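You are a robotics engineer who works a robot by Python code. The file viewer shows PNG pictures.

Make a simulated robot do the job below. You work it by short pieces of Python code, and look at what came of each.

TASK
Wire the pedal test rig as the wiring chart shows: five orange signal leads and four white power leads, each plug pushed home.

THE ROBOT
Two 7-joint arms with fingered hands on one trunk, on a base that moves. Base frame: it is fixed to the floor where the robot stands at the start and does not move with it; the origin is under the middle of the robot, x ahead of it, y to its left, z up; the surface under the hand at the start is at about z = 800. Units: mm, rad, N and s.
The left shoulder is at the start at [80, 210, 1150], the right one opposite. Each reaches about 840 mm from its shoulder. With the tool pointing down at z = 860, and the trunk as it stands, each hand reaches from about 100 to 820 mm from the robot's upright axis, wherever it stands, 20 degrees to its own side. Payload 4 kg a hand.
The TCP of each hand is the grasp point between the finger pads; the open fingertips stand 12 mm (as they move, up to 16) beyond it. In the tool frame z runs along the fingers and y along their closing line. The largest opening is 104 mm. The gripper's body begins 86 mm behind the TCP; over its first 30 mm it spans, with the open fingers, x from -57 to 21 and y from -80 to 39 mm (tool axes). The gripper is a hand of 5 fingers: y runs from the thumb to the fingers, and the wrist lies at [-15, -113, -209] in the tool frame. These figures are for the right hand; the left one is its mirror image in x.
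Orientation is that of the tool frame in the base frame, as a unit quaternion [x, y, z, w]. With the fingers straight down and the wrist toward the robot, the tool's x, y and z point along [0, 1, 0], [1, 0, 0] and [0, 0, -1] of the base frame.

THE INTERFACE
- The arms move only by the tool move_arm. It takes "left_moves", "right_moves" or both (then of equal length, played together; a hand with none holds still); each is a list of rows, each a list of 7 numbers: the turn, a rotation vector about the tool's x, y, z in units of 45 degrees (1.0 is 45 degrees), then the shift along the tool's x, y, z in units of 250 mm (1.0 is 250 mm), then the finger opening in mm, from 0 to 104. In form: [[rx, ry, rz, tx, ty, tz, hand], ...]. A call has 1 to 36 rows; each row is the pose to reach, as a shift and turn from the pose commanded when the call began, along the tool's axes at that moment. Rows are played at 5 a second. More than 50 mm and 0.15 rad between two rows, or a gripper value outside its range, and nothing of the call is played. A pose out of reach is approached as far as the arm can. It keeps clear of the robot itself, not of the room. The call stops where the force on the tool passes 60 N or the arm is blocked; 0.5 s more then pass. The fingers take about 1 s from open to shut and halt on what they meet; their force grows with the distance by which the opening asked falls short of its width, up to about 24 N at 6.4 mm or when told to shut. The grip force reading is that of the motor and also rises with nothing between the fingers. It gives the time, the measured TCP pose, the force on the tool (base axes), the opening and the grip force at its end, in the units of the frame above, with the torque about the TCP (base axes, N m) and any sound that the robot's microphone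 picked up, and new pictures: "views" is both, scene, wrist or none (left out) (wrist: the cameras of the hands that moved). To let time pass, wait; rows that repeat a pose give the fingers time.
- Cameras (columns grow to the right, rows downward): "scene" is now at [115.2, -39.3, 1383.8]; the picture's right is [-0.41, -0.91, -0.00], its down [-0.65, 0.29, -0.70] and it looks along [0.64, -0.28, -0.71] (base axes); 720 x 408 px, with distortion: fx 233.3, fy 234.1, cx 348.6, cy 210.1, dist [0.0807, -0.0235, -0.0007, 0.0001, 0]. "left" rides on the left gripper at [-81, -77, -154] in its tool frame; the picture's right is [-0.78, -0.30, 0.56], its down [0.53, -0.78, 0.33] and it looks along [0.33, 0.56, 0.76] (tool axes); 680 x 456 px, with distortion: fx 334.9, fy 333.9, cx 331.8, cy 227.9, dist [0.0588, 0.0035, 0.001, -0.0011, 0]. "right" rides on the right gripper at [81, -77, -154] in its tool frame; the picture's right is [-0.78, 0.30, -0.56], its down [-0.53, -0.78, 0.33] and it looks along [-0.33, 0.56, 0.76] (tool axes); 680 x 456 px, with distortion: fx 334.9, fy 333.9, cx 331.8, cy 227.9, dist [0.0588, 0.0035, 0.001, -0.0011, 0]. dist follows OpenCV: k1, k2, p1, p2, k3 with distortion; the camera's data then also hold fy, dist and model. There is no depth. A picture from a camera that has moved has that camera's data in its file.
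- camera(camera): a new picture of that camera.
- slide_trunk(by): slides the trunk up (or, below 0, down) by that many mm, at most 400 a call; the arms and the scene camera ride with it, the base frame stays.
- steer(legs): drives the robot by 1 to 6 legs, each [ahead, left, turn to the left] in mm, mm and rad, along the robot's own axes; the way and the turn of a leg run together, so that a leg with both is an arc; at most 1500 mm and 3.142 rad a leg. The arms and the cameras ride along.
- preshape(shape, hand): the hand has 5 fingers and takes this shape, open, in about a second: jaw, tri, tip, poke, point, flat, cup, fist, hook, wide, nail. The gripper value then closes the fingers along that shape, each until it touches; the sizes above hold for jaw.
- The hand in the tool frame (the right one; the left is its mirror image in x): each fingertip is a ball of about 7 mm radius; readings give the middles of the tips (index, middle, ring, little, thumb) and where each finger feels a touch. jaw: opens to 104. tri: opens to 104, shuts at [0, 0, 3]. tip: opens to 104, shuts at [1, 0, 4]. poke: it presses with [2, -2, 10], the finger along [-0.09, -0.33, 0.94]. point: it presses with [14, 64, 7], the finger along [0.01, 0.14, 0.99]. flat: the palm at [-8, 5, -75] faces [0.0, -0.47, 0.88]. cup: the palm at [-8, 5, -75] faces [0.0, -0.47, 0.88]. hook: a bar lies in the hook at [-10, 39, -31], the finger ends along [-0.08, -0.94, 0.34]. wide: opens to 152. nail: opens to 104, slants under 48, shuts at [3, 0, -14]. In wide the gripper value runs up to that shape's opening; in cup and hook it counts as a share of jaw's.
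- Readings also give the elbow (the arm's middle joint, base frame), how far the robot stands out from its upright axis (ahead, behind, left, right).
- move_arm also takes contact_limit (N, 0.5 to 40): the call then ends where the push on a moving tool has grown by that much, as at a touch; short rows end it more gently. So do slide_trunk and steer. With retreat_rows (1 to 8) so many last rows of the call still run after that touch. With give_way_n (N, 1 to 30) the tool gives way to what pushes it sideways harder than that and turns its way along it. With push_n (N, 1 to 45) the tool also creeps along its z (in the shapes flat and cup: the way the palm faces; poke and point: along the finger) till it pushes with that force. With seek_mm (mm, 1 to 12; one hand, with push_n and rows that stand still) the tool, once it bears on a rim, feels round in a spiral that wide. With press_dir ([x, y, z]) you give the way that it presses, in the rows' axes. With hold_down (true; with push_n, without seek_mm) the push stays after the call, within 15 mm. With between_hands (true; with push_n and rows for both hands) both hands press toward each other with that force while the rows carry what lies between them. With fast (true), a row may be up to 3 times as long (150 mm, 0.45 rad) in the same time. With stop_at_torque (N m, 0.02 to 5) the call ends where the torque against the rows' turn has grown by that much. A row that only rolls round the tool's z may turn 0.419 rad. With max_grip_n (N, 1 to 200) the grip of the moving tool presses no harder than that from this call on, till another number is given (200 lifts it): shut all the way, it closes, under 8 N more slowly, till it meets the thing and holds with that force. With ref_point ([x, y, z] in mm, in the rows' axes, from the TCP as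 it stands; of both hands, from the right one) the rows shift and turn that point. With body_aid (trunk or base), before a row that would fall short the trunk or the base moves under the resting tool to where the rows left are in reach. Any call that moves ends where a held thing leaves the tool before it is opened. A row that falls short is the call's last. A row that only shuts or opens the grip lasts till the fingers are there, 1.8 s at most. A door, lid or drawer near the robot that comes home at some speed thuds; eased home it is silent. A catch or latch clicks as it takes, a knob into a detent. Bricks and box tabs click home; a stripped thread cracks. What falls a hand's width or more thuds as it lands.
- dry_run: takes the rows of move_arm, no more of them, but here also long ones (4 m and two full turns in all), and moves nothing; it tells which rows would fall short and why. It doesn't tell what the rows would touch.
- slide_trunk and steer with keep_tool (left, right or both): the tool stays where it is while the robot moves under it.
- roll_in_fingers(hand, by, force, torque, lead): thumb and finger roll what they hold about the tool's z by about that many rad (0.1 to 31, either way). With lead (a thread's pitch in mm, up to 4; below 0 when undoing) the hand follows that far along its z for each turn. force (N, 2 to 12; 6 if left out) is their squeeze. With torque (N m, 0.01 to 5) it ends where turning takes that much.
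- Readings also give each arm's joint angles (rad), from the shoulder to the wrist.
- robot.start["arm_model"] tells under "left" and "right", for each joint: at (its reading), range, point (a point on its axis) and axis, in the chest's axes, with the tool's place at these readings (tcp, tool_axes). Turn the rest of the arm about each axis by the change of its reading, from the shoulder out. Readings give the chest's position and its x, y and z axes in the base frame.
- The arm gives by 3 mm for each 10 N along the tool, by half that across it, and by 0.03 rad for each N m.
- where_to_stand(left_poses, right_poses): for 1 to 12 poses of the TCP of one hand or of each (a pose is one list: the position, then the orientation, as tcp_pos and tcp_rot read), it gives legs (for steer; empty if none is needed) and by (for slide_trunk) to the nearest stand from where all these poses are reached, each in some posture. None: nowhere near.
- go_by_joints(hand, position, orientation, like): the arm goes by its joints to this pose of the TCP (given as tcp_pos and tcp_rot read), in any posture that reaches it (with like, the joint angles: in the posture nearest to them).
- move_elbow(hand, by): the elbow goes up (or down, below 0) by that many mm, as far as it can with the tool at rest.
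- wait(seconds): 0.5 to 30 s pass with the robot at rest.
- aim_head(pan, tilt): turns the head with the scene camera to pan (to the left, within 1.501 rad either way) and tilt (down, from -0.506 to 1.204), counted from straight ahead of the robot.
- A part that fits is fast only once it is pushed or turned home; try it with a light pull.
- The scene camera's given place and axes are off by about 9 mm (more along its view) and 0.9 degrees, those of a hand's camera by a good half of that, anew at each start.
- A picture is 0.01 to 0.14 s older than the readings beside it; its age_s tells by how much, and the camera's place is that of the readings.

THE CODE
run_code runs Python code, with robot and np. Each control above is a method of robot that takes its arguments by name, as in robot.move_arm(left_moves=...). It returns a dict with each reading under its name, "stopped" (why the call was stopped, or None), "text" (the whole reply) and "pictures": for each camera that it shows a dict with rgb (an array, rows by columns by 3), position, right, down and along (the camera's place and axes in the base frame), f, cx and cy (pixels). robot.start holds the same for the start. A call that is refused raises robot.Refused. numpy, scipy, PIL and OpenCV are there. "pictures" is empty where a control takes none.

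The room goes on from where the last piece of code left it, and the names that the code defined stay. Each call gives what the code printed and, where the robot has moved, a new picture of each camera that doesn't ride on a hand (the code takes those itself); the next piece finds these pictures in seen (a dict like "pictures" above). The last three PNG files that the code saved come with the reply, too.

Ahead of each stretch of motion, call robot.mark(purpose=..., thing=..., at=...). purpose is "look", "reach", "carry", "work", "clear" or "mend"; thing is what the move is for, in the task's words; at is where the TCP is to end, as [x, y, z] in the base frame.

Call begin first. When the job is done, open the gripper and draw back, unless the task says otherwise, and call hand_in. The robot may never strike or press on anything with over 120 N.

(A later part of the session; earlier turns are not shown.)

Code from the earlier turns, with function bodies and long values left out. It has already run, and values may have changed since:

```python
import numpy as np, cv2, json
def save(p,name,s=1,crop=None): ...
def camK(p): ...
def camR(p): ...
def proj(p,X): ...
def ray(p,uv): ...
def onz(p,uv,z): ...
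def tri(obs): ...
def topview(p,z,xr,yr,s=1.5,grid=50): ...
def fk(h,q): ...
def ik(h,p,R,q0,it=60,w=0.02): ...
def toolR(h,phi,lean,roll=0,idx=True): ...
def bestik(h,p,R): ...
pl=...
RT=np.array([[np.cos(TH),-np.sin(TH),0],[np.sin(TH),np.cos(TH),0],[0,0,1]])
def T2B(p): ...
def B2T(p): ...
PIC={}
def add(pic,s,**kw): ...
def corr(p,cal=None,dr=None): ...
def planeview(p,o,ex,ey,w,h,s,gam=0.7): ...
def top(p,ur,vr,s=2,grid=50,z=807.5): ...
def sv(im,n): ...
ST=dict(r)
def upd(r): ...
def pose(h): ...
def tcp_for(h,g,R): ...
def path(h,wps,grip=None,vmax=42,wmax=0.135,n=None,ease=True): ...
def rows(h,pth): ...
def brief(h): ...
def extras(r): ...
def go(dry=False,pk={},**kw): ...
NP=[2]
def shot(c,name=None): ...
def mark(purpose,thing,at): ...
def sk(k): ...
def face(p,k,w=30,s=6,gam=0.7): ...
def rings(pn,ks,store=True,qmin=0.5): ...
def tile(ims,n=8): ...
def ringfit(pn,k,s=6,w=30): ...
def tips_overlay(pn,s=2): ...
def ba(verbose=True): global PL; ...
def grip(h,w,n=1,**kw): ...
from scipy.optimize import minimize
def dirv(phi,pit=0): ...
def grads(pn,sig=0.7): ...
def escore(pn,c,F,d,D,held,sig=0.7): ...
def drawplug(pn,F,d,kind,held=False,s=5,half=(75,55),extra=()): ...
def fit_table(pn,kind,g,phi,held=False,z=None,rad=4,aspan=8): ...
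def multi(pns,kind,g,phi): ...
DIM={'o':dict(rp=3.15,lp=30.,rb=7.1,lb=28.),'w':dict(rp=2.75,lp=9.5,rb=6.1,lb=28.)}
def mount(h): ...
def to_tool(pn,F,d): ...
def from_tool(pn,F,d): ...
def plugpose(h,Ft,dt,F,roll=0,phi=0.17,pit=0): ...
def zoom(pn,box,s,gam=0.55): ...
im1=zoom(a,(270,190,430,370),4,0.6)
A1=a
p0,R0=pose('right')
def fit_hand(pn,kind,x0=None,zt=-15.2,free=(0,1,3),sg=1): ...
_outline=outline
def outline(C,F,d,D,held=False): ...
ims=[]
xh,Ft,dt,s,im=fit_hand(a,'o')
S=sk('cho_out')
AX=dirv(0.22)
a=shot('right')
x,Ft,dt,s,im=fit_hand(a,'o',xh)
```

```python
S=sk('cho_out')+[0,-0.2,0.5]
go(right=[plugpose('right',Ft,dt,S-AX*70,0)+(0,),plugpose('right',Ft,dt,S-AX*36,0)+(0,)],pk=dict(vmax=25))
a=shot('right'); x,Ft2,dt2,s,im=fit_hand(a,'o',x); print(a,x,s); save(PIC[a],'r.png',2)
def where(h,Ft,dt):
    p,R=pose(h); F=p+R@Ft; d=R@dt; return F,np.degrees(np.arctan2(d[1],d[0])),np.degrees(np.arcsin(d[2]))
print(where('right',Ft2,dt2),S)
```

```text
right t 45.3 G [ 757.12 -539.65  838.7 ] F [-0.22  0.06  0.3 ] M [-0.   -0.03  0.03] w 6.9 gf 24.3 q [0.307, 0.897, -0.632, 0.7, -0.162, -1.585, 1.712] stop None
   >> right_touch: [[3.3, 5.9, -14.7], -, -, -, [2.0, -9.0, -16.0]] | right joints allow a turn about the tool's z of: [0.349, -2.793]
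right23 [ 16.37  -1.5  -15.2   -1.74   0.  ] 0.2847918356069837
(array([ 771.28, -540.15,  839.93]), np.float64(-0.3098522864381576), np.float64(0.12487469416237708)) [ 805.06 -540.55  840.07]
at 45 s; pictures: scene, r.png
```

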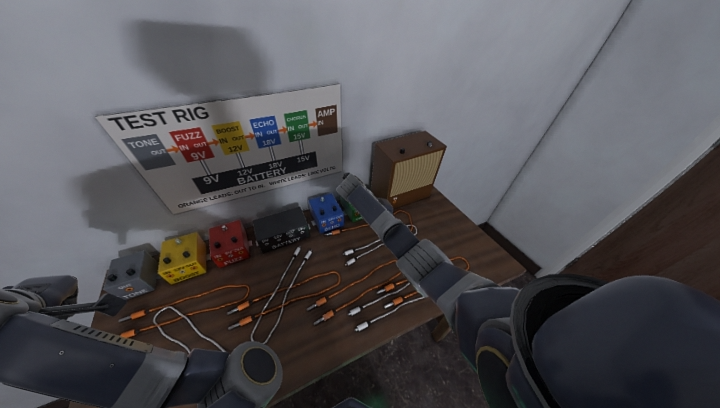

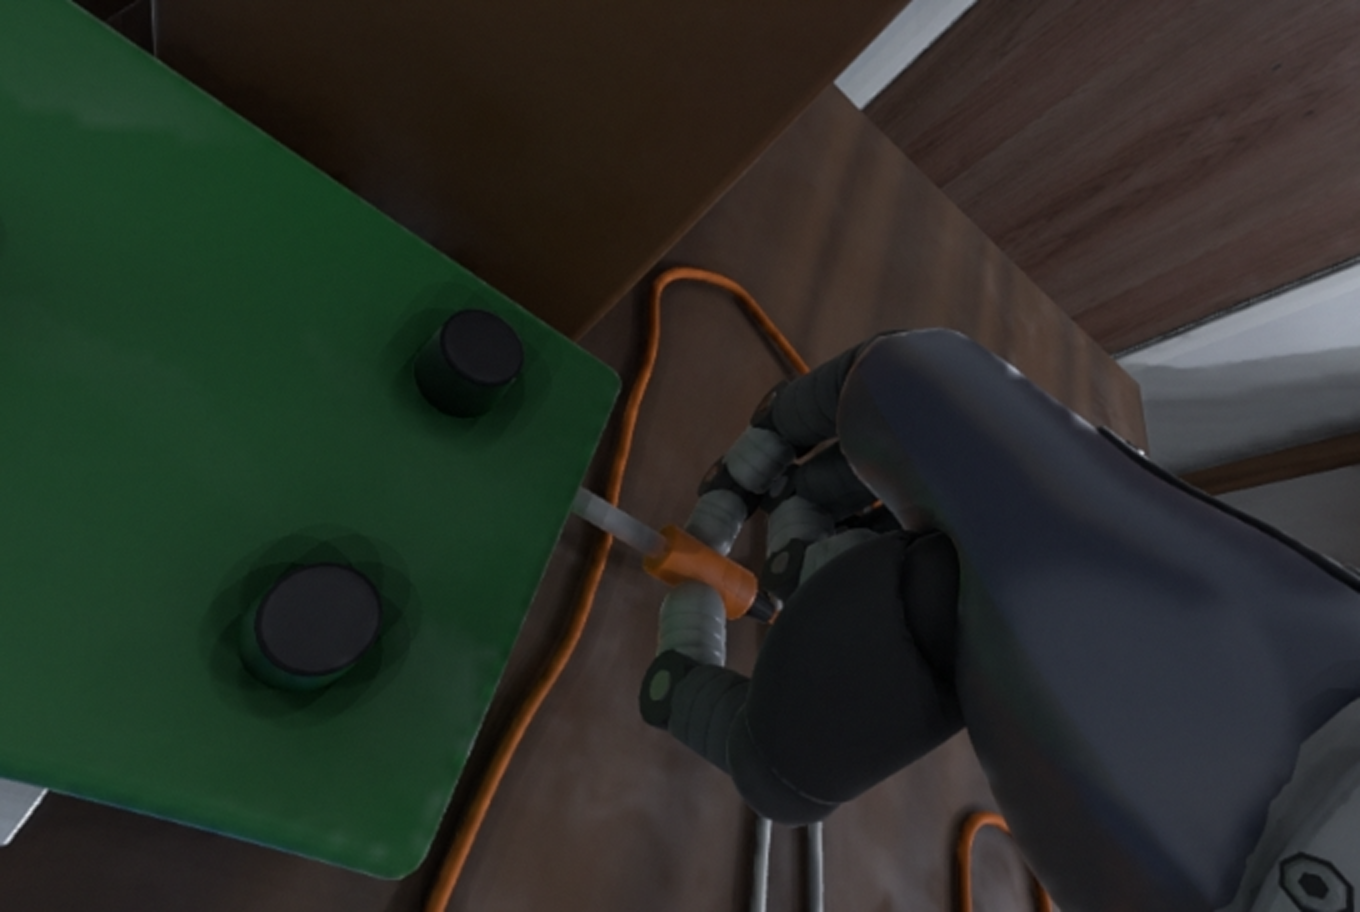

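```python
go(dry=True,right=[plugpose('right',Ft,dt,S+AX*8,0)+(0,)],pk=dict(vmax=4))
print(ST['chest position'],B2T(ST['chest position']),B2T(ST['right_elbow']),B2T(ST['left_elbow']))
```

```text
13 rows; every row is in reach
right fingertips at the last pose, as now bent (base frame): [[664.0, -706.0, 840.0], [655.0, -692.0, 885.0], [639.0, -686.0, 892.0], [628.0, -682.0, 896.0], [668.0, -684.0, 842.0]]
[113.2, -201.2, 1238.8] [ 153.16 -172.73 1238.8 ] [ 440.05 -460.   1039.4 ] [ 395.41  -87.93 1020.2 ]
at 45 s; pictures: scene
```

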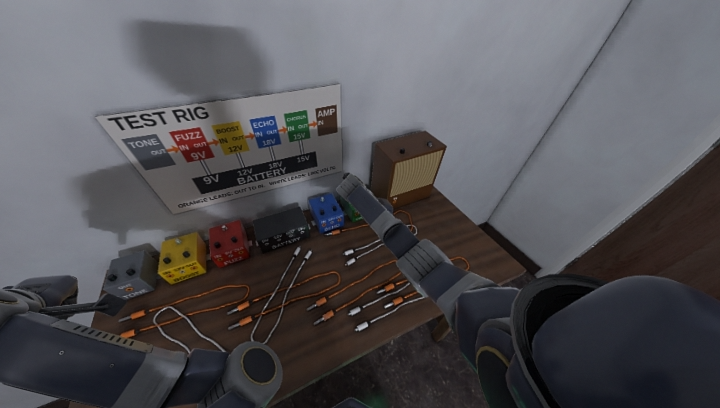

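```python
mark("work","orange plug into Chorus OUT",plugpose('right',Ft,dt,S,0)[0])
go(right=[plugpose('right',Ft,dt,S-AX*8,0)+(0,)],pk=dict(vmax=2.5),contact_limit=6)
print(where('right',Ft,dt),S, ST['chest position'])
a=shot('right'); sv(zoom(a,(200,150,440,380),4,0.6),'r.png')
```

```text
right t 47.0 G [ 759.75 -538.6   838.  ] F [-3.09 -0.87 -0.4 ] M [-0.02 -0.06 -0.02] w 6.9 gf 24.4 q [0.29, 0.918, -0.625, 0.651, -0.159, -1.562, 1.719] stop stopped in row 6 (right hand): the force on the tool changed by as much as was asked; the commanded pose now lies on the row's line, as far along as the tool got
   >> right_touch: [[3.2, 5.8, -14.3], -, -, -, [1.9, -8.3, -15.8]] | right joints allow a turn about the tool's z of: [0.349, -2.618] | stopped in row 6 (right hand): the force on the tool changed by as much as was asked; the commanded pose now lies on the row's line, as far along as the tool got
(array([ 773.64, -539.39,  839.23]), np.float64(-0.058546898707586836), np.float64(0.11415975352990185)) [ 805.06 -540.55  840.07] [112.7, -201.2, 1238.8]
at 47 s; pictures: scene, r.png
```

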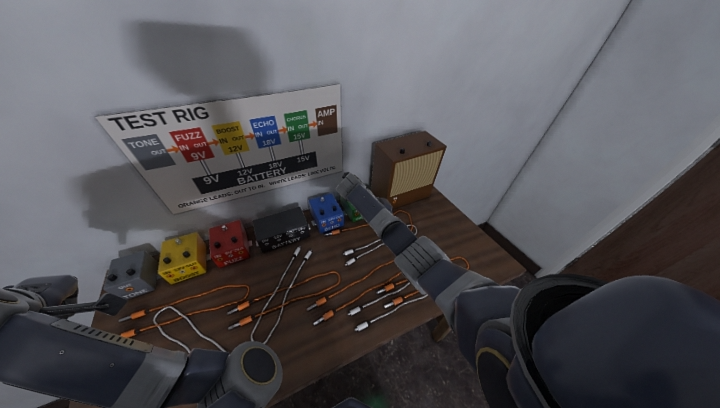

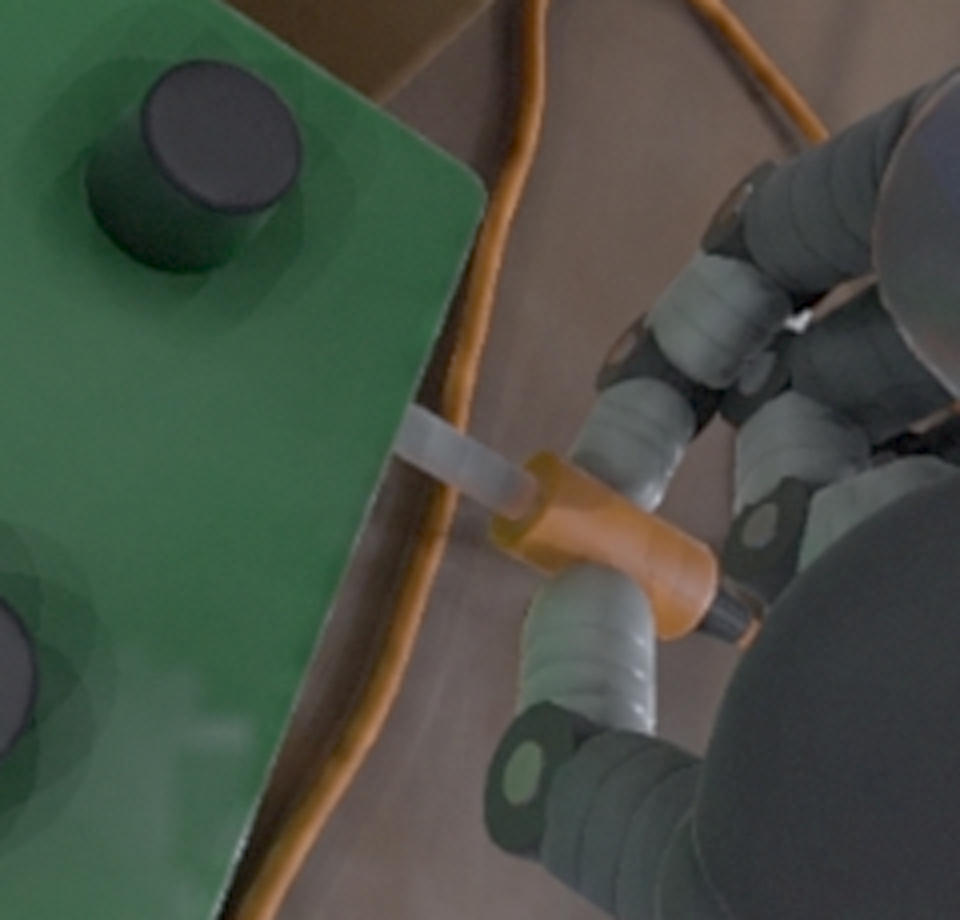

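```python
pre=where('right',Ft,dt)
r=upd(robot.move_arm(right_moves=[[0,0,0,0,0,0,0]]*3,push_n=12,seek_mm=4,press_dir=[float(v) for v in dt])); brief('right'); extras(r)
print(where('right',Ft,dt),S, ST['chest position'])
a=shot('right'); sv(zoom(a,(200,150,440,380),4,0.6),'r.png')
```

```text
right t 52.8 G [ 781.91 -538.5   842.13] F [-3.11  0.66 -0.5 ] M [-0.01 -0.07  0.01] w 6.6 gf 24.2 q [0.276, 0.932, -0.611, 0.628, -0.175, -1.491, 1.768] stop stopped in row 3 (right hand): it sank and bears again, or is held from two sides; the commanded pose is now the measured one
   >> left_mean force: [-0.08, 0.05, 0.03] | right_mean force: [-6.1, 1.28, 0.63] | right_touch: [[2.6, 6.0, -14.1], -, -, -, [2.3, -7.7, -14.5]] | right joints allow a turn about the tool's z of: [0.349, -2.618] | the right tool went since the first touch: [20.8, -3.0, 3.0] | stopped in row 3 (right hand): it sank and bears again, or is held from two sides; the commanded pose is now the measured one
(array([ 795.64, -539.29,  844.51]), np.float64(-0.06188861712192963), np.float64(4.857480007358425)) [ 805.06 -540.55  840.07] [112.8, -201.0, 1238.8]
at 53 s; pictures: scene, r.png
```

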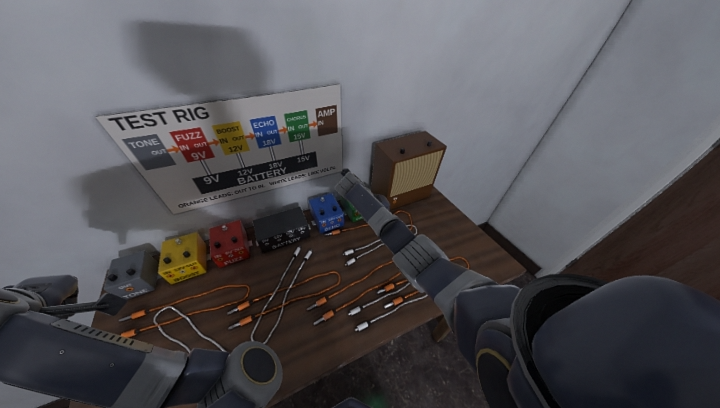

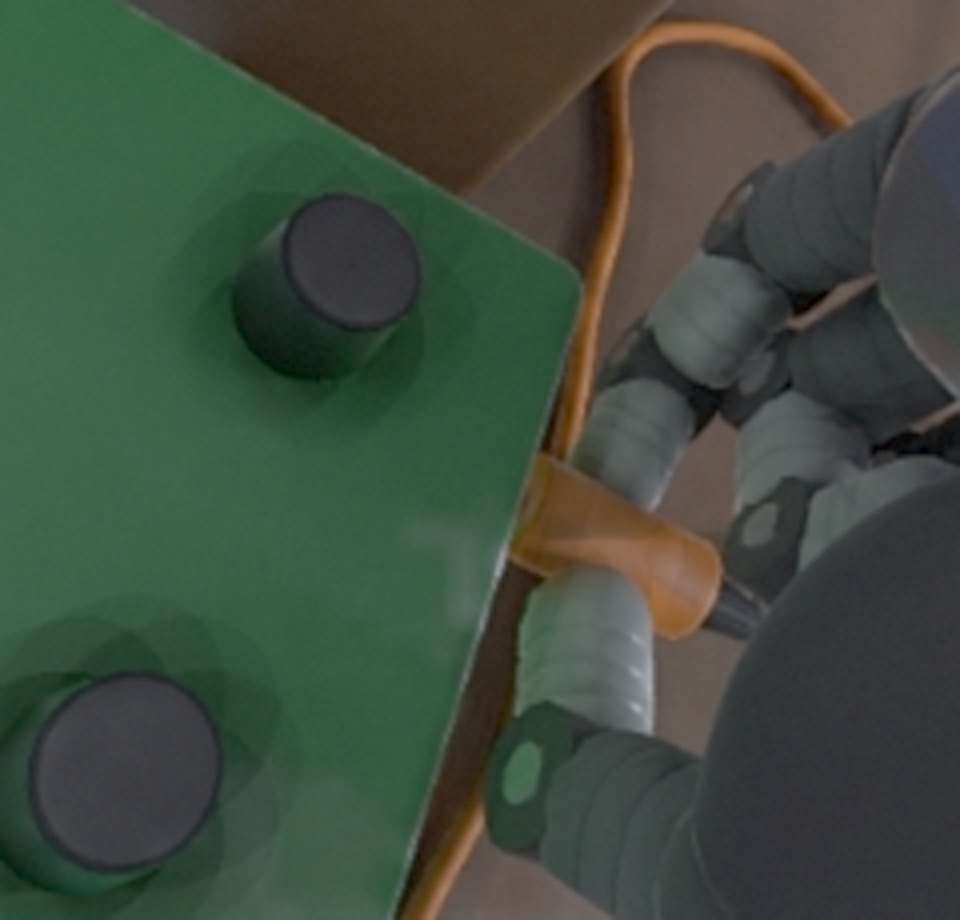

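```python
p0,R0=pose('right')
go(right=[(p0+AX*13,R0,0)],pk=dict(vmax=2),contact_limit=22)
print(where('right',Ft,dt),S, ST['chest position'])
a=shot('right'); sv(zoom(a,(200,150,440,380),4,0.6),'r.png')
```

```text
right t 54.9 G [ 789.2  -536.6   840.13] F [-14.03   1.47   2.9 ] M [-0.03 -0.19 -0.09] w 6.9 gf 23.8 q [0.237, 0.983, -0.599, 0.518, -0.164, -1.449, 1.78] stop None
   >> right_touch: [[3.1, 6.3, -13.7], -, -, -, [1.0, -8.1, -15.2]] | right joints allow a turn about the tool's z of: [0.175, -2.618]
(array([ 802.94, -537.41,  842.48]), np.float64(-0.17095722384686476), np.float64(4.753310275943235)) [ 805.06 -540.55  840.07] [109.5, -200.0, 1239.3]
at 55 s; pictures: scene, r.png
```

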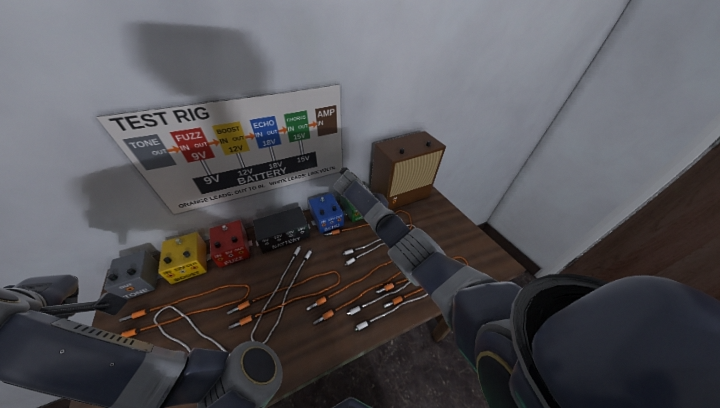

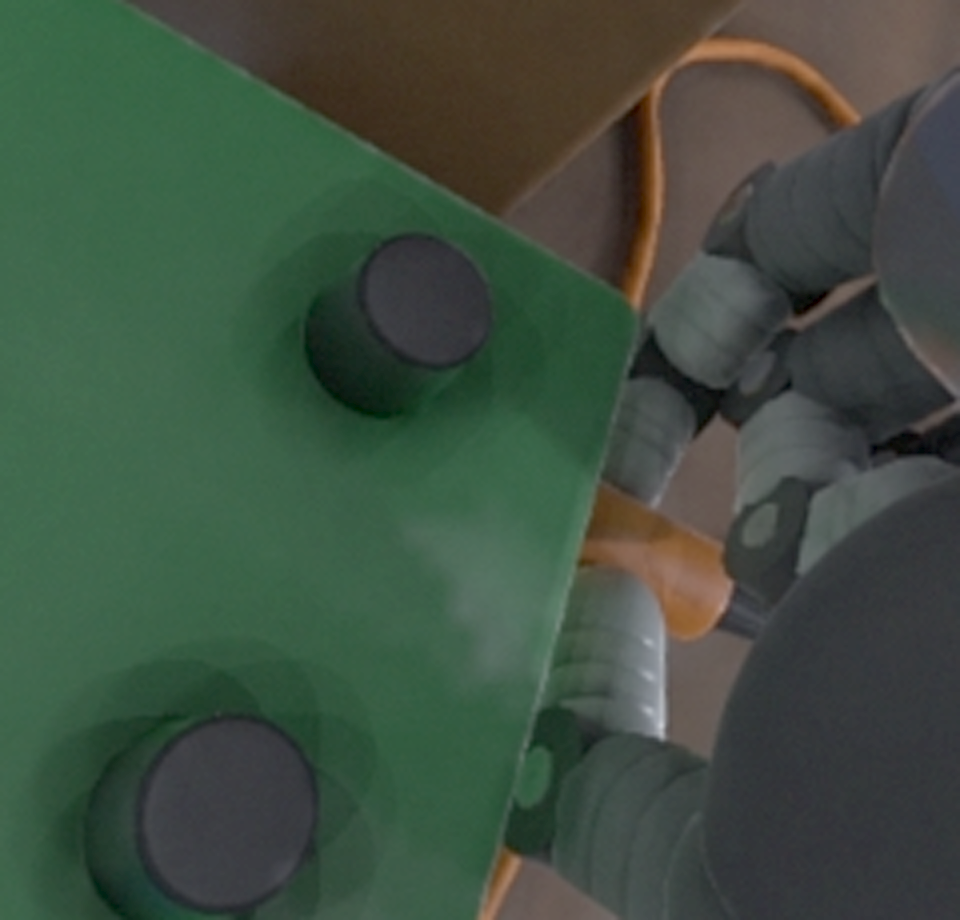

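```python
p0,R0=pose('right')
go(right=[(p0+AX*5,R0,0)],pk=dict(vmax=1.2),contact_limit=12)
print(where('right',Ft,dt),S, ST['chest position'],ST['right_fingertips'])
a=shot('right'); sv(zoom(a,(200,150,440,380),4,0.6),'r.png')
```

```text
right t 56.8 G [ 792.13 -538.63  840.93] F [-18.03   4.39   3.1 ] M [-0.06 -0.24 -0.1 ] w 6.9 gf 23.5 q [0.222, 1.007, -0.593, 0.468, -0.161, -1.426, 1.784] stop None
   >> right_touch: [[2.9, 6.0, -14.0], -, -, -, [-0.7, -8.3, -15.6]] | right joints allow a turn about the tool's z of: [0.175, -2.443] | heard: snap
(array([ 805.87, -539.47,  843.25]), np.float64(-0.28488728083657594), np.float64(4.639049974788484)) [ 805.06 -540.55  840.07] [108.7, -199.3, 1238.6] [[3.1, 9.2, -14.8], [-8.2, -1.7, -58.8], [-24.6, -4.2, -66.3], [-37.1, -5.2, -69.5], [-0.1, -12.2, -14.8]]
at 57 s; pictures: scene, r.png
```

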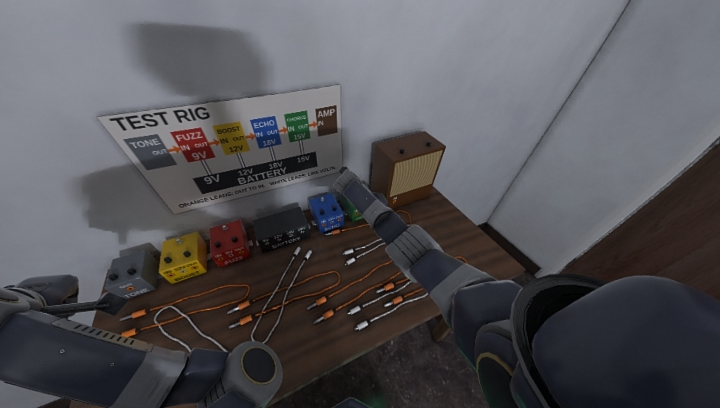

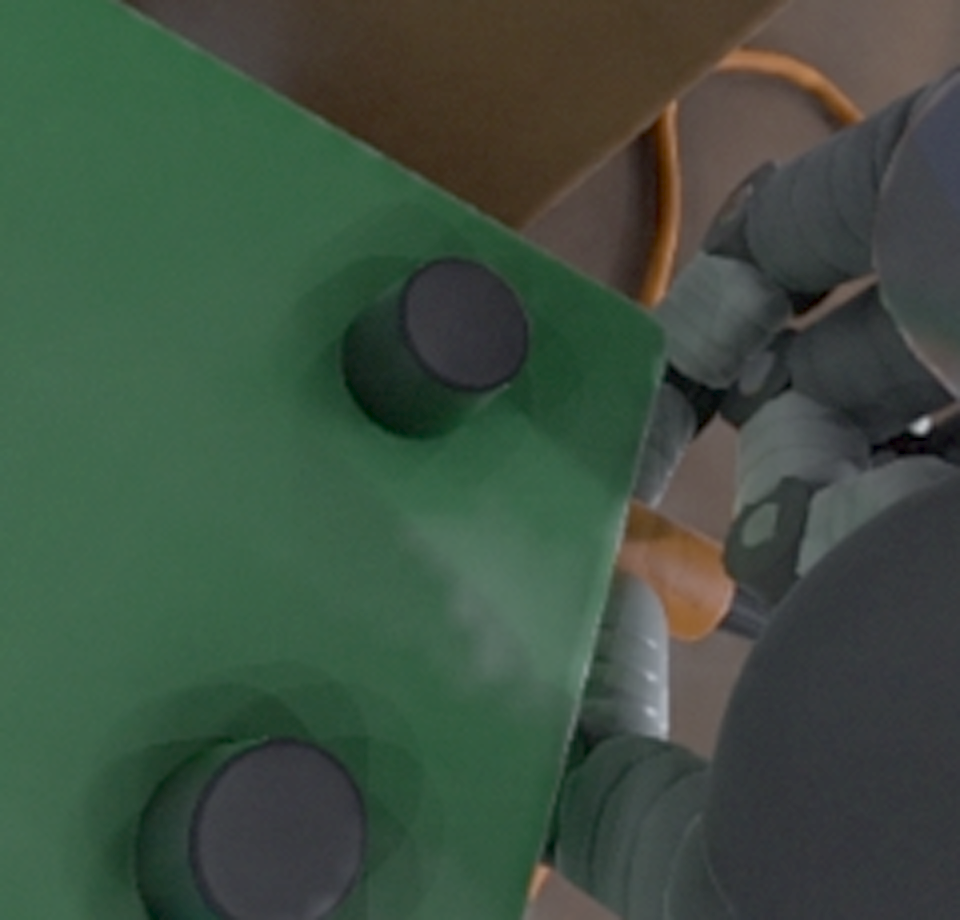

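```python
p0,R0=pose('right')
go(right=[(p0-AX*12,R0,0)],pk=dict(vmax=3))
print(where('right',Ft,dt),S, ST['chest position'],ST['right_fingertips'])
a=shot('right'); sv(zoom(a,(200,150,440,380),4,0.6),'r.png')
```

```text
right t 58.2 G [ 791.35 -537.34  841.13] F [ 2.77 -0.02  0.2 ] M [ 0.06  0.05 -0.02] w 6.5 gf 24.0 q [0.25, 0.967, -0.599, 0.56, -0.171, -1.457, 1.772] stop None
   >> right_touch: [[2.4, 6.5, -14.3], -, -, -, [2.3, -8.2, -16.1]] | right joints allow a turn about the tool's z of: [0.175, -2.618]
(array([ 805.08, -538.07,  843.54]), np.float64(0.17106782804328274), np.float64(4.982168425841636)) [ 805.06 -540.55  840.07] [114.3, -201.3, 1238.6] [[3.1, 9.2, -14.8], [-8.2, -1.7, -58.8], [-24.6, -4.2, -66.3], [-37.1, -5.2, -69.5], [1.7, -12.1, -17.0]]
at 58 s; pictures: scene, r.png
```

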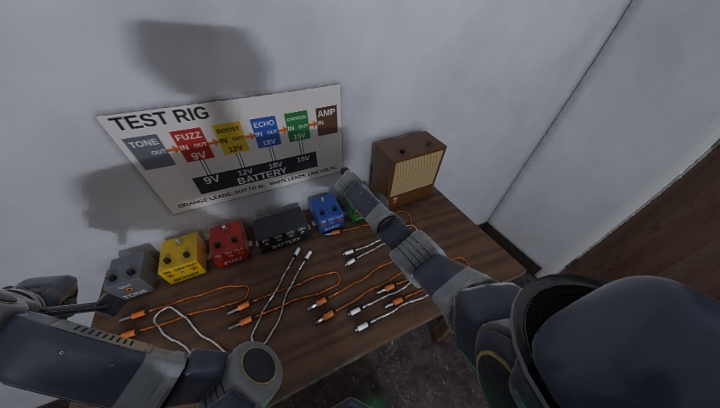

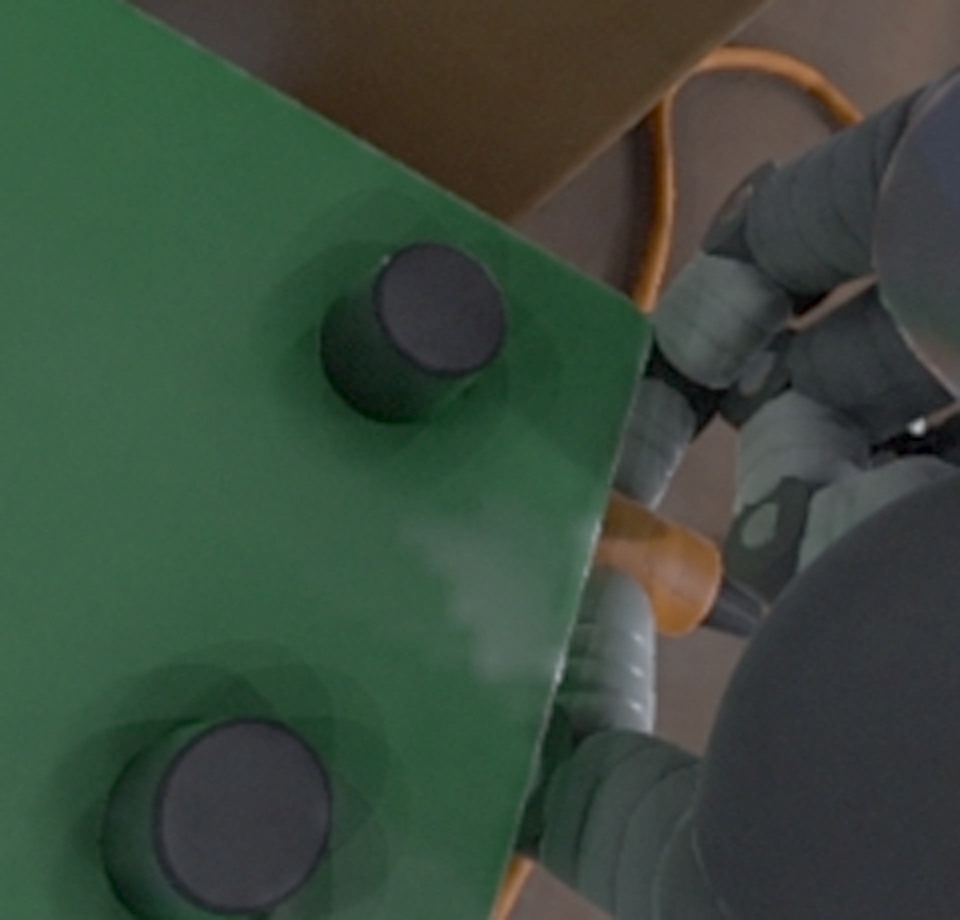

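```python
DONE={'cho_out':where('right',Ft,dt)[0]}
def reach(h,g,phi,roll,idx,ur,vr,cz):
    R=toolR(h,phi,0,roll,idx); p=tcp_for(h,g,R)
    m,q=bestik(h,p-[ur,vr,cz],R); return m,q
for ur in (210,):
  for k in ['amp_in','cho_in','echo_out','echo_in','bat18','bat9','fuzz_out','fuzz_in','boost_out','boost_in','tone_out']:
    s='%-9s'%k; g=sk(k)+[-14,0,2]
    for h,idx,roll in [('right',True,0),('right',True,-25),('right',False,0),('left',True,0),('left',True,25),('left',False,0)]:
        s+=' | %s%s%d'%(h[0],'i' if idx else 'l',roll)
        for cz in (1170,1240):
            m,q=reach(h,g,0,roll,idx,ur,-172,cz); s+=' %5.2f'%m
    print(s)
  for k,(u,v,ph) in pl.items():
    s=k
    for h,idx in [('right',True),('left',False),('left',True),('right',False)]:
        s+=' | %s%s'%(h[0],'i' if idx else 'l')
        for cz in (1170,1240,1320):
            m,q=reach(h,[u,v+6,806],ph,0,idx,ur,-172,cz); s+=' %5.2f'%m
    print(s)
```

```text
amp_in    | ri0  0.65  0.67 | ri-25  0.72  0.56 | rl0 -1.00 -1.00 | li0 -1.00 -1.00 | li25 -1.00 -1.00 | ll0 -1.00 -1.00
cho_in    | ri0  0.46  0.55 | ri-25  0.43  0.48 | rl0  0.31  0.07 | li0 -1.00 -1.00 | li25 -1.00 -1.00 | ll0 -1.00 -1.00
echo_out  | ri0  0.39  0.48 | ri-25  0.32  0.37 | rl0  0.36  0.41 | li0 -1.00 -1.00 | li25 -1.00 -1.00 | ll0 -1.00 -1.00
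echo_in   | ri0  0.33  0.42 | ri-25  0.22  0.13 | rl0  0.42  0.52 | li0 -1.00 -1.00 | li25 -1.00 -1.00 | ll0 -1.00 -1.00
bat18     | ri0  0.26  0.37 | ri-25 -1.00 -1.00 | rl0  0.50  0.60 | li0 -1.00 -1.00 | li25 -1.00 -1.00 | ll0  0.47  0.20
bat9      | ri0 -1.00 -1.00 | ri-25 -1.00 -1.00 | rl0  0.63  0.48 | li0  0.23 -1.00 | li25 -1.00 -1.00 | ll0  0.58  0.55
fuzz_out  | ri0 -1.00 -1.00 | ri-25 -1.00 -1.00 | rl0  0.47  0.20 | li0  0.26  0.37 | li25  0.00 -1.00 | ll0  0.50  0.60
fuzz_in   | ri0 -1.00 -1.00 | ri-25 -1.00 -1.00 | rl0  0.14 -1.00 | li0  0.31  0.40 | li25  0.20  0.00 | ll0  0.44  0.54
boost_out | ri0 -1.00 -1.00 | ri-25 -1.00 -1.00 | rl0 -1.00 -1.00 | li0  0.38  0.47 | li25  0.30  0.36 | ll0  0.37  0.46
boost_in  | ri0 -1.00 -1.00 | ri-25 -1.00 -1.00 | rl0 -1.00 -1.00 | li0  0.44  0.53 | li25  0.40  0.45 | ll0  0.32  0.24
tone_out  | ri0 -1.00 -1.00 | ri-25 -1.00 -1.00 | rl0 -1.00 -1.00 | li0  0.54  0.64 | li25  0.56  0.61 | ll0 -1.00 -1.00
O1a | ri -1.00 -1.00 -1.00 | ll  0.75  0.95  1.01 | li -1.00 -1.00 -1.00 | rl -1.00 -1.00 -1.00
O1b | ri -1.00 -1.00 -1.00 | ll  0.64  0.84  1.05 | li  0.05  0.17 -1.00 | rl -1.00 -1.00 -1.00
W1a | ri  0.62  0.72  0.88 | ll  0.00 -1.00  0.00 | li  0.40  0.60  0.81 | rl -1.00  0.06  0.30
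W1b | ri  0.68  0.79  0.92 | ll -1.00 -1.00  0.01 | li  0.35  0.56  0.75 | rl -1.00  0.08  0.29
O2a | ri  0.57  0.76  0.98 | ll  0.64  0.81  1.06 | li  0.12  0.14  0.27 | rl -1.00 -1.00 -1.00
O2b | ri  0.47  0.66  0.88 | ll  0.50  0.69  0.93 | li  0.18  0.18  0.24 | rl  0.14 -1.00 -1.00
W2a | ri -1.00 -1.00 -1.00 | ll -1.00 -1.00 -1.00 | li  0.46  0.40 -1.00 | rl  0.84  1.00  0.82
W2b | ri  0.04 -1.00 -1.00 | ll -1.00 -1.00 -1.00 | li  0.42  0.52 -1.00 | rl  0.75  0.92  1.04
O3a | ri  0.44  0.63  0.84 | ll  0.31  0.51  0.72 | li  0.22  0.28  0.35 | rl  0.21  0.20  0.24
O3b | ri  0.34  0.54  0.68 | ll  0.24  0.44  0.65 | li  0.26  0.31  0.44 | rl  0.27  0.24  0.22
O4b | ri  0.74  0.97  1.18 | ll  0.54  0.24 -1.00 | li -1.00 -1.00 -1.00 | rl -1.00 -1.00 -1.00
W3b | ri  0.64  0.81  1.06 | ll  0.50  0.66  0.24 | li -1.00 -1.00 -1.00 | rl  0.11  0.13  0.19
W4a | ri  0.23  0.46  0.55 | ll  0.21  0.39  0.59 | li  0.28  0.36  0.23 | rl  0.30  0.25  0.07
W4b | ri  0.17  0.31  0.39 | ll  0.15  0.48  0.54 | li  0.31  0.39  0.47 | rl  0.35 -1.00 -1.00
O5b | ri  0.26  0.48  0.60 | ll  0.34  0.52  0.39 | li -1.00 -1.00 -1.00 | rl  0.31  0.20  0.01
at 58 s; pictures: none, as the robot has not moved
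```

```python
p0,R0=pose('right'); Rn=toolR('right',0,5)
mark("clear","orange plug in Chorus OUT",[720,-455,870])
grip('right',23)
go(right=[(p0+[-5,0,26],R0,23),(tcp_for('right',[712,-470,885],Rn),Rn,10)])
a=shot('right'); save(PIC[a],'r.png',2); print(a)
mark("reach","orange signal lead, second plug (for Amp IN)",[770,-470,870])
r=upd(robot.steer(legs=[[57,0,0]])); brief('right'); extras(r); print(r['robot x, y, heading'],B2T(r['chest position']))
a=shot('right'); save(PIC[a],'r2.png',2); print(a)
```

```text
right t 59.7 G [ 787.51 -538.07  841.83] F [ 0.05 -0.71  0.2 ] M [ 0.   -0.01 -0.02] w 23.3 gf 0.0 q [0.253, 0.962, -0.6, 0.569, -0.173, -1.463, 1.772] stop None
   >> left_mean force: [-0.21, 0.02, -0.18] | right_mean force: [1.15, -0.02, 0.27] | right joints allow a turn about the tool's z of: [0.175, -2.618]
   tips [[1.9, 19.2, -14.2], [2.4, -20.4, -15.0]]
right t 61.4 G [ 712.19 -470.97  885.14] F [-0.34  0.64 -1.4 ] M [ 0.01 -0.01 -0.02] w 9.1 gf 0.0 q [0.318, 0.707, -0.644, 1.196, -0.258, -1.84, 1.73] stop None
   >> right joints allow a turn about the tool's z of: [1.571, -4.014]
right29
right t 63.0 G [ 769.39 -471.83  884.84] F [ 0.62  0.44 -0.2 ] M [ 0.01 -0.02 -0.02] w 9.9 gf 0.1 q [0.318, 0.707, -0.642, 1.196, -0.257, -1.841, 1.73] stop None
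[164.8, -210.4, -0.212] [ 210.96 -172.21 1238.1 ]
right30
at 63 s; pictures: scene, r.png, r2.png
```

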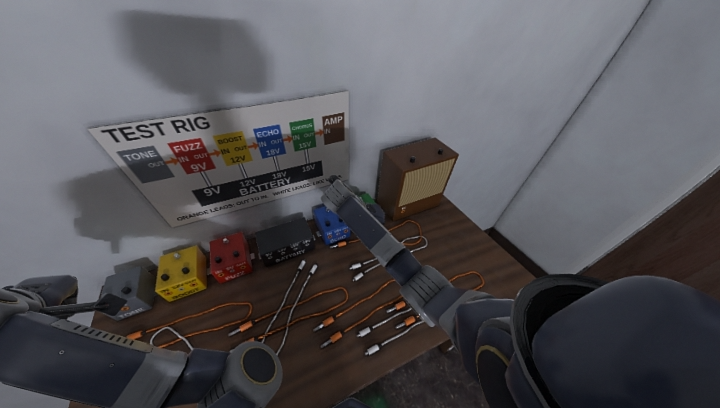

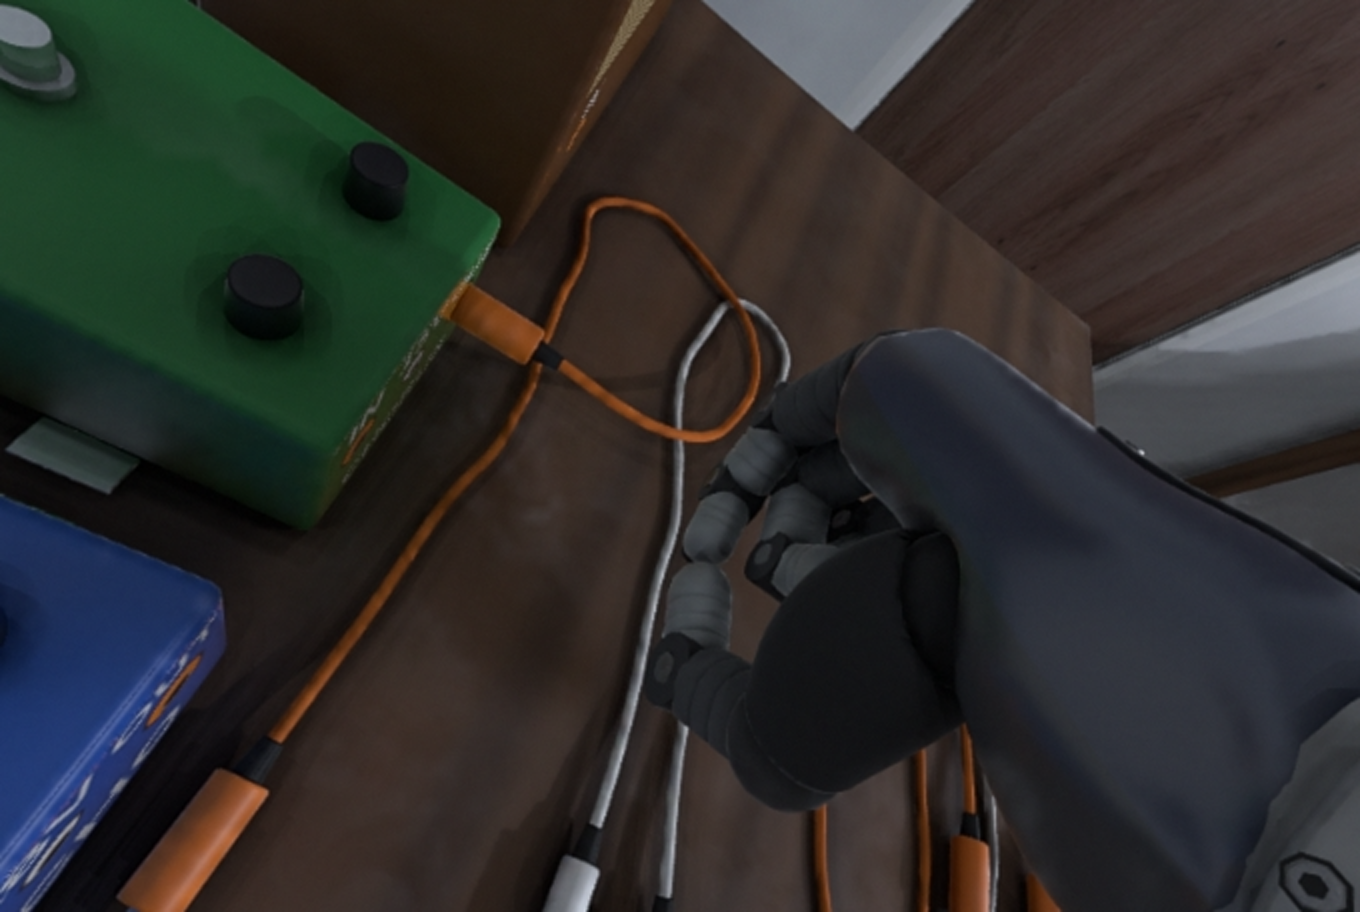

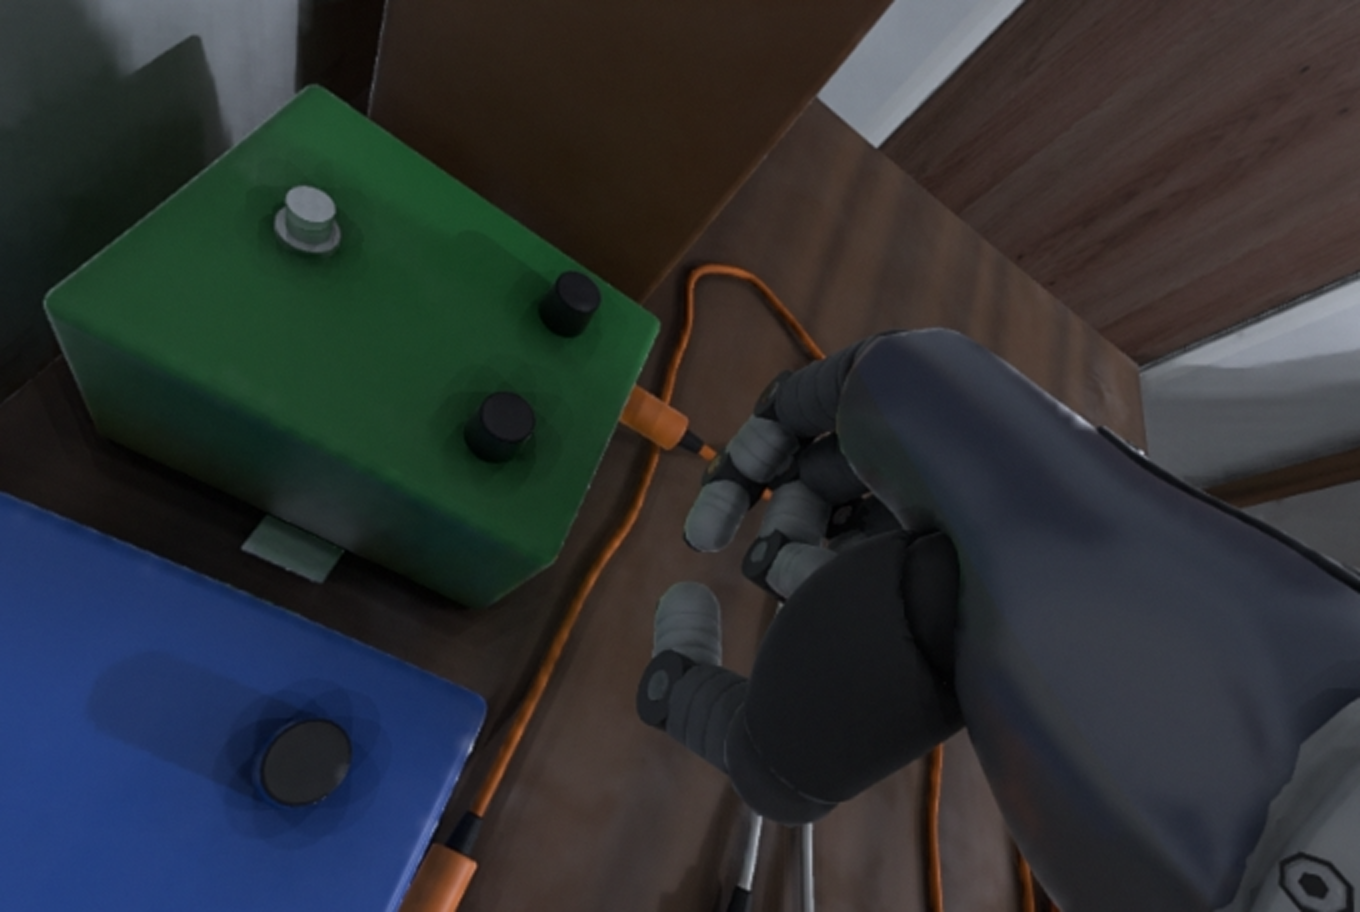

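```python
import time
def shot(c,name=None):
    time.sleep(0.25)
    r=robot.camera(camera=c); p=r['pictures'][c]
    name=name or c+str(NP[0]); NP[0]+=1
    PIC[name]=dict(p,cam=c,stand=1,st={k:v for k,v in ST.items() if k!='text'})
    return name
Rn=toolR('right',0,12)
mark("reach","cord of the orange signal lead, to draw its plug off the Echo",[789,-442,808])
go(right=[(tcp_for('right',[785,-446,850],Rn),Rn,10),(tcp_for('right',[789.5,-442,822],Rn),Rn,10)],pk=dict(vmax=22))
go(right=[(tcp_for('right',[789.5,-442,805],Rn),Rn,10)],pk=dict(vmax=4),contact_limit=3)
a=shot('right'); save(PIC[a],'r.png',2); print(a)
```

```text
right t 64.5 G [ 788.89 -442.43  823.25] F [-0.01 -0.41  0.3 ] M [0.02 0.01 0.01] w 9.9 gf 0.0 q [0.229, 0.644, -0.646, 1.045, -0.305, -1.613, 1.948] stop None
   >> right joints allow a turn about the tool's z of: [1.396, -3.84]
right t 66.6 G [ 790.3  -439.49  807.55] F [-0.37 -0.18  0.7 ] M [-0.03 -0.03  0.  ] w 11.1 gf 0.1 q [0.213, 0.639, -0.642, 0.995, -0.309, -1.571, 1.974] stop stopped in row 7 (right hand): the force on the tool changed by as much as was asked; the commanded pose now lies on the row's line, as far along as the tool got
   >> right joints allow a turn about the tool's z of: [1.222, -3.665] | stopped in row 7 (right hand): the force on the tool changed by as much as was asked; the commanded pose now lies on the row's line, as far along as the tool got
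right31
at 67 s; pictures: scene, r.png
```

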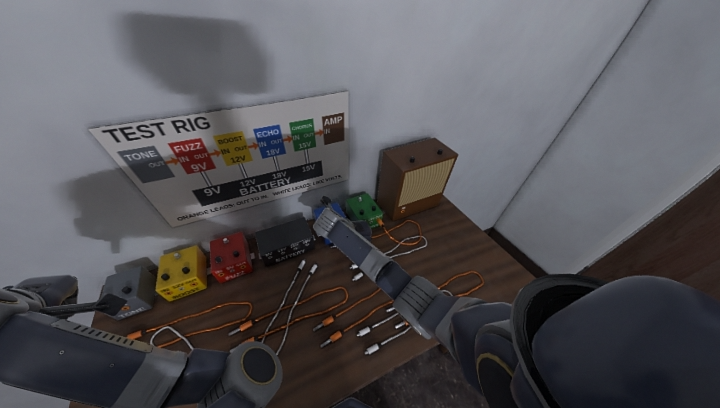

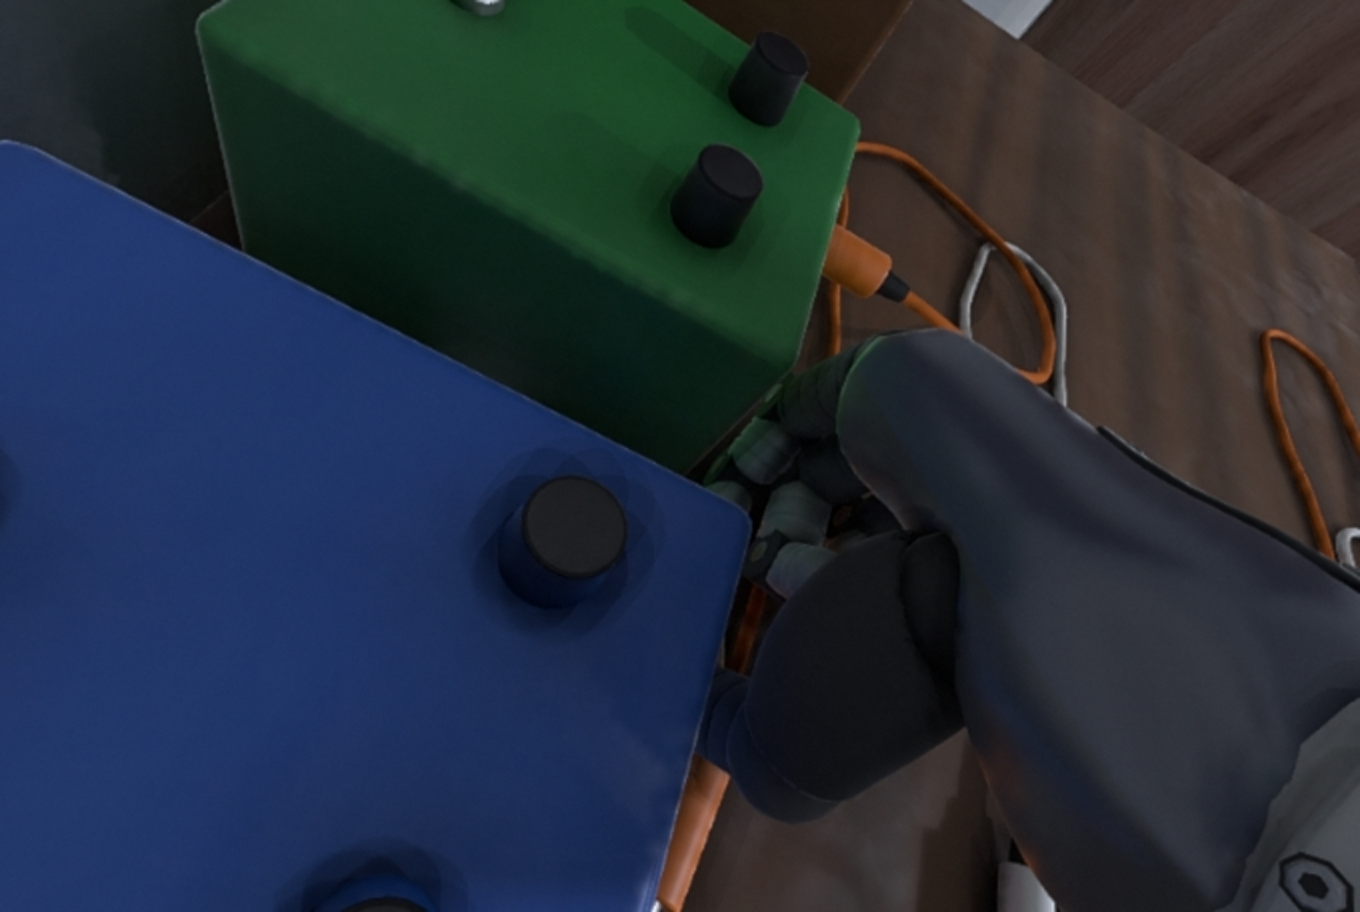

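```python
p0,R0=pose('right')
mark("work","cord of the orange signal lead, to draw its plug off the Echo",p0+[-62,6,0])
go(right=[(p0+[-62,6,0.3],R0,10)],pk=dict(vmax=12))
a=shot('right'); save(PIC[a],'r.png',2); print(a); sv(top(PIC[a],(640,820),(-520,-320),4,20),'a.png')
```

```text
right t 68.6 G [ 727.96 -435.68  807.25] F [ 1.1 -1.3  3. ] M [0.03 0.03 0.02] w 11.1 gf 0.1 q [0.307, 0.428, -0.674, 1.286, -0.415, -1.655, 1.932] stop None
   >> right_touch: [-, -, -, -, [-1.6, -7.3, -7.1]] | right joints allow a turn about the tool's z of: [1.571, -4.887]
right32
at 69 s; pictures: scene, r.png, a.png
```

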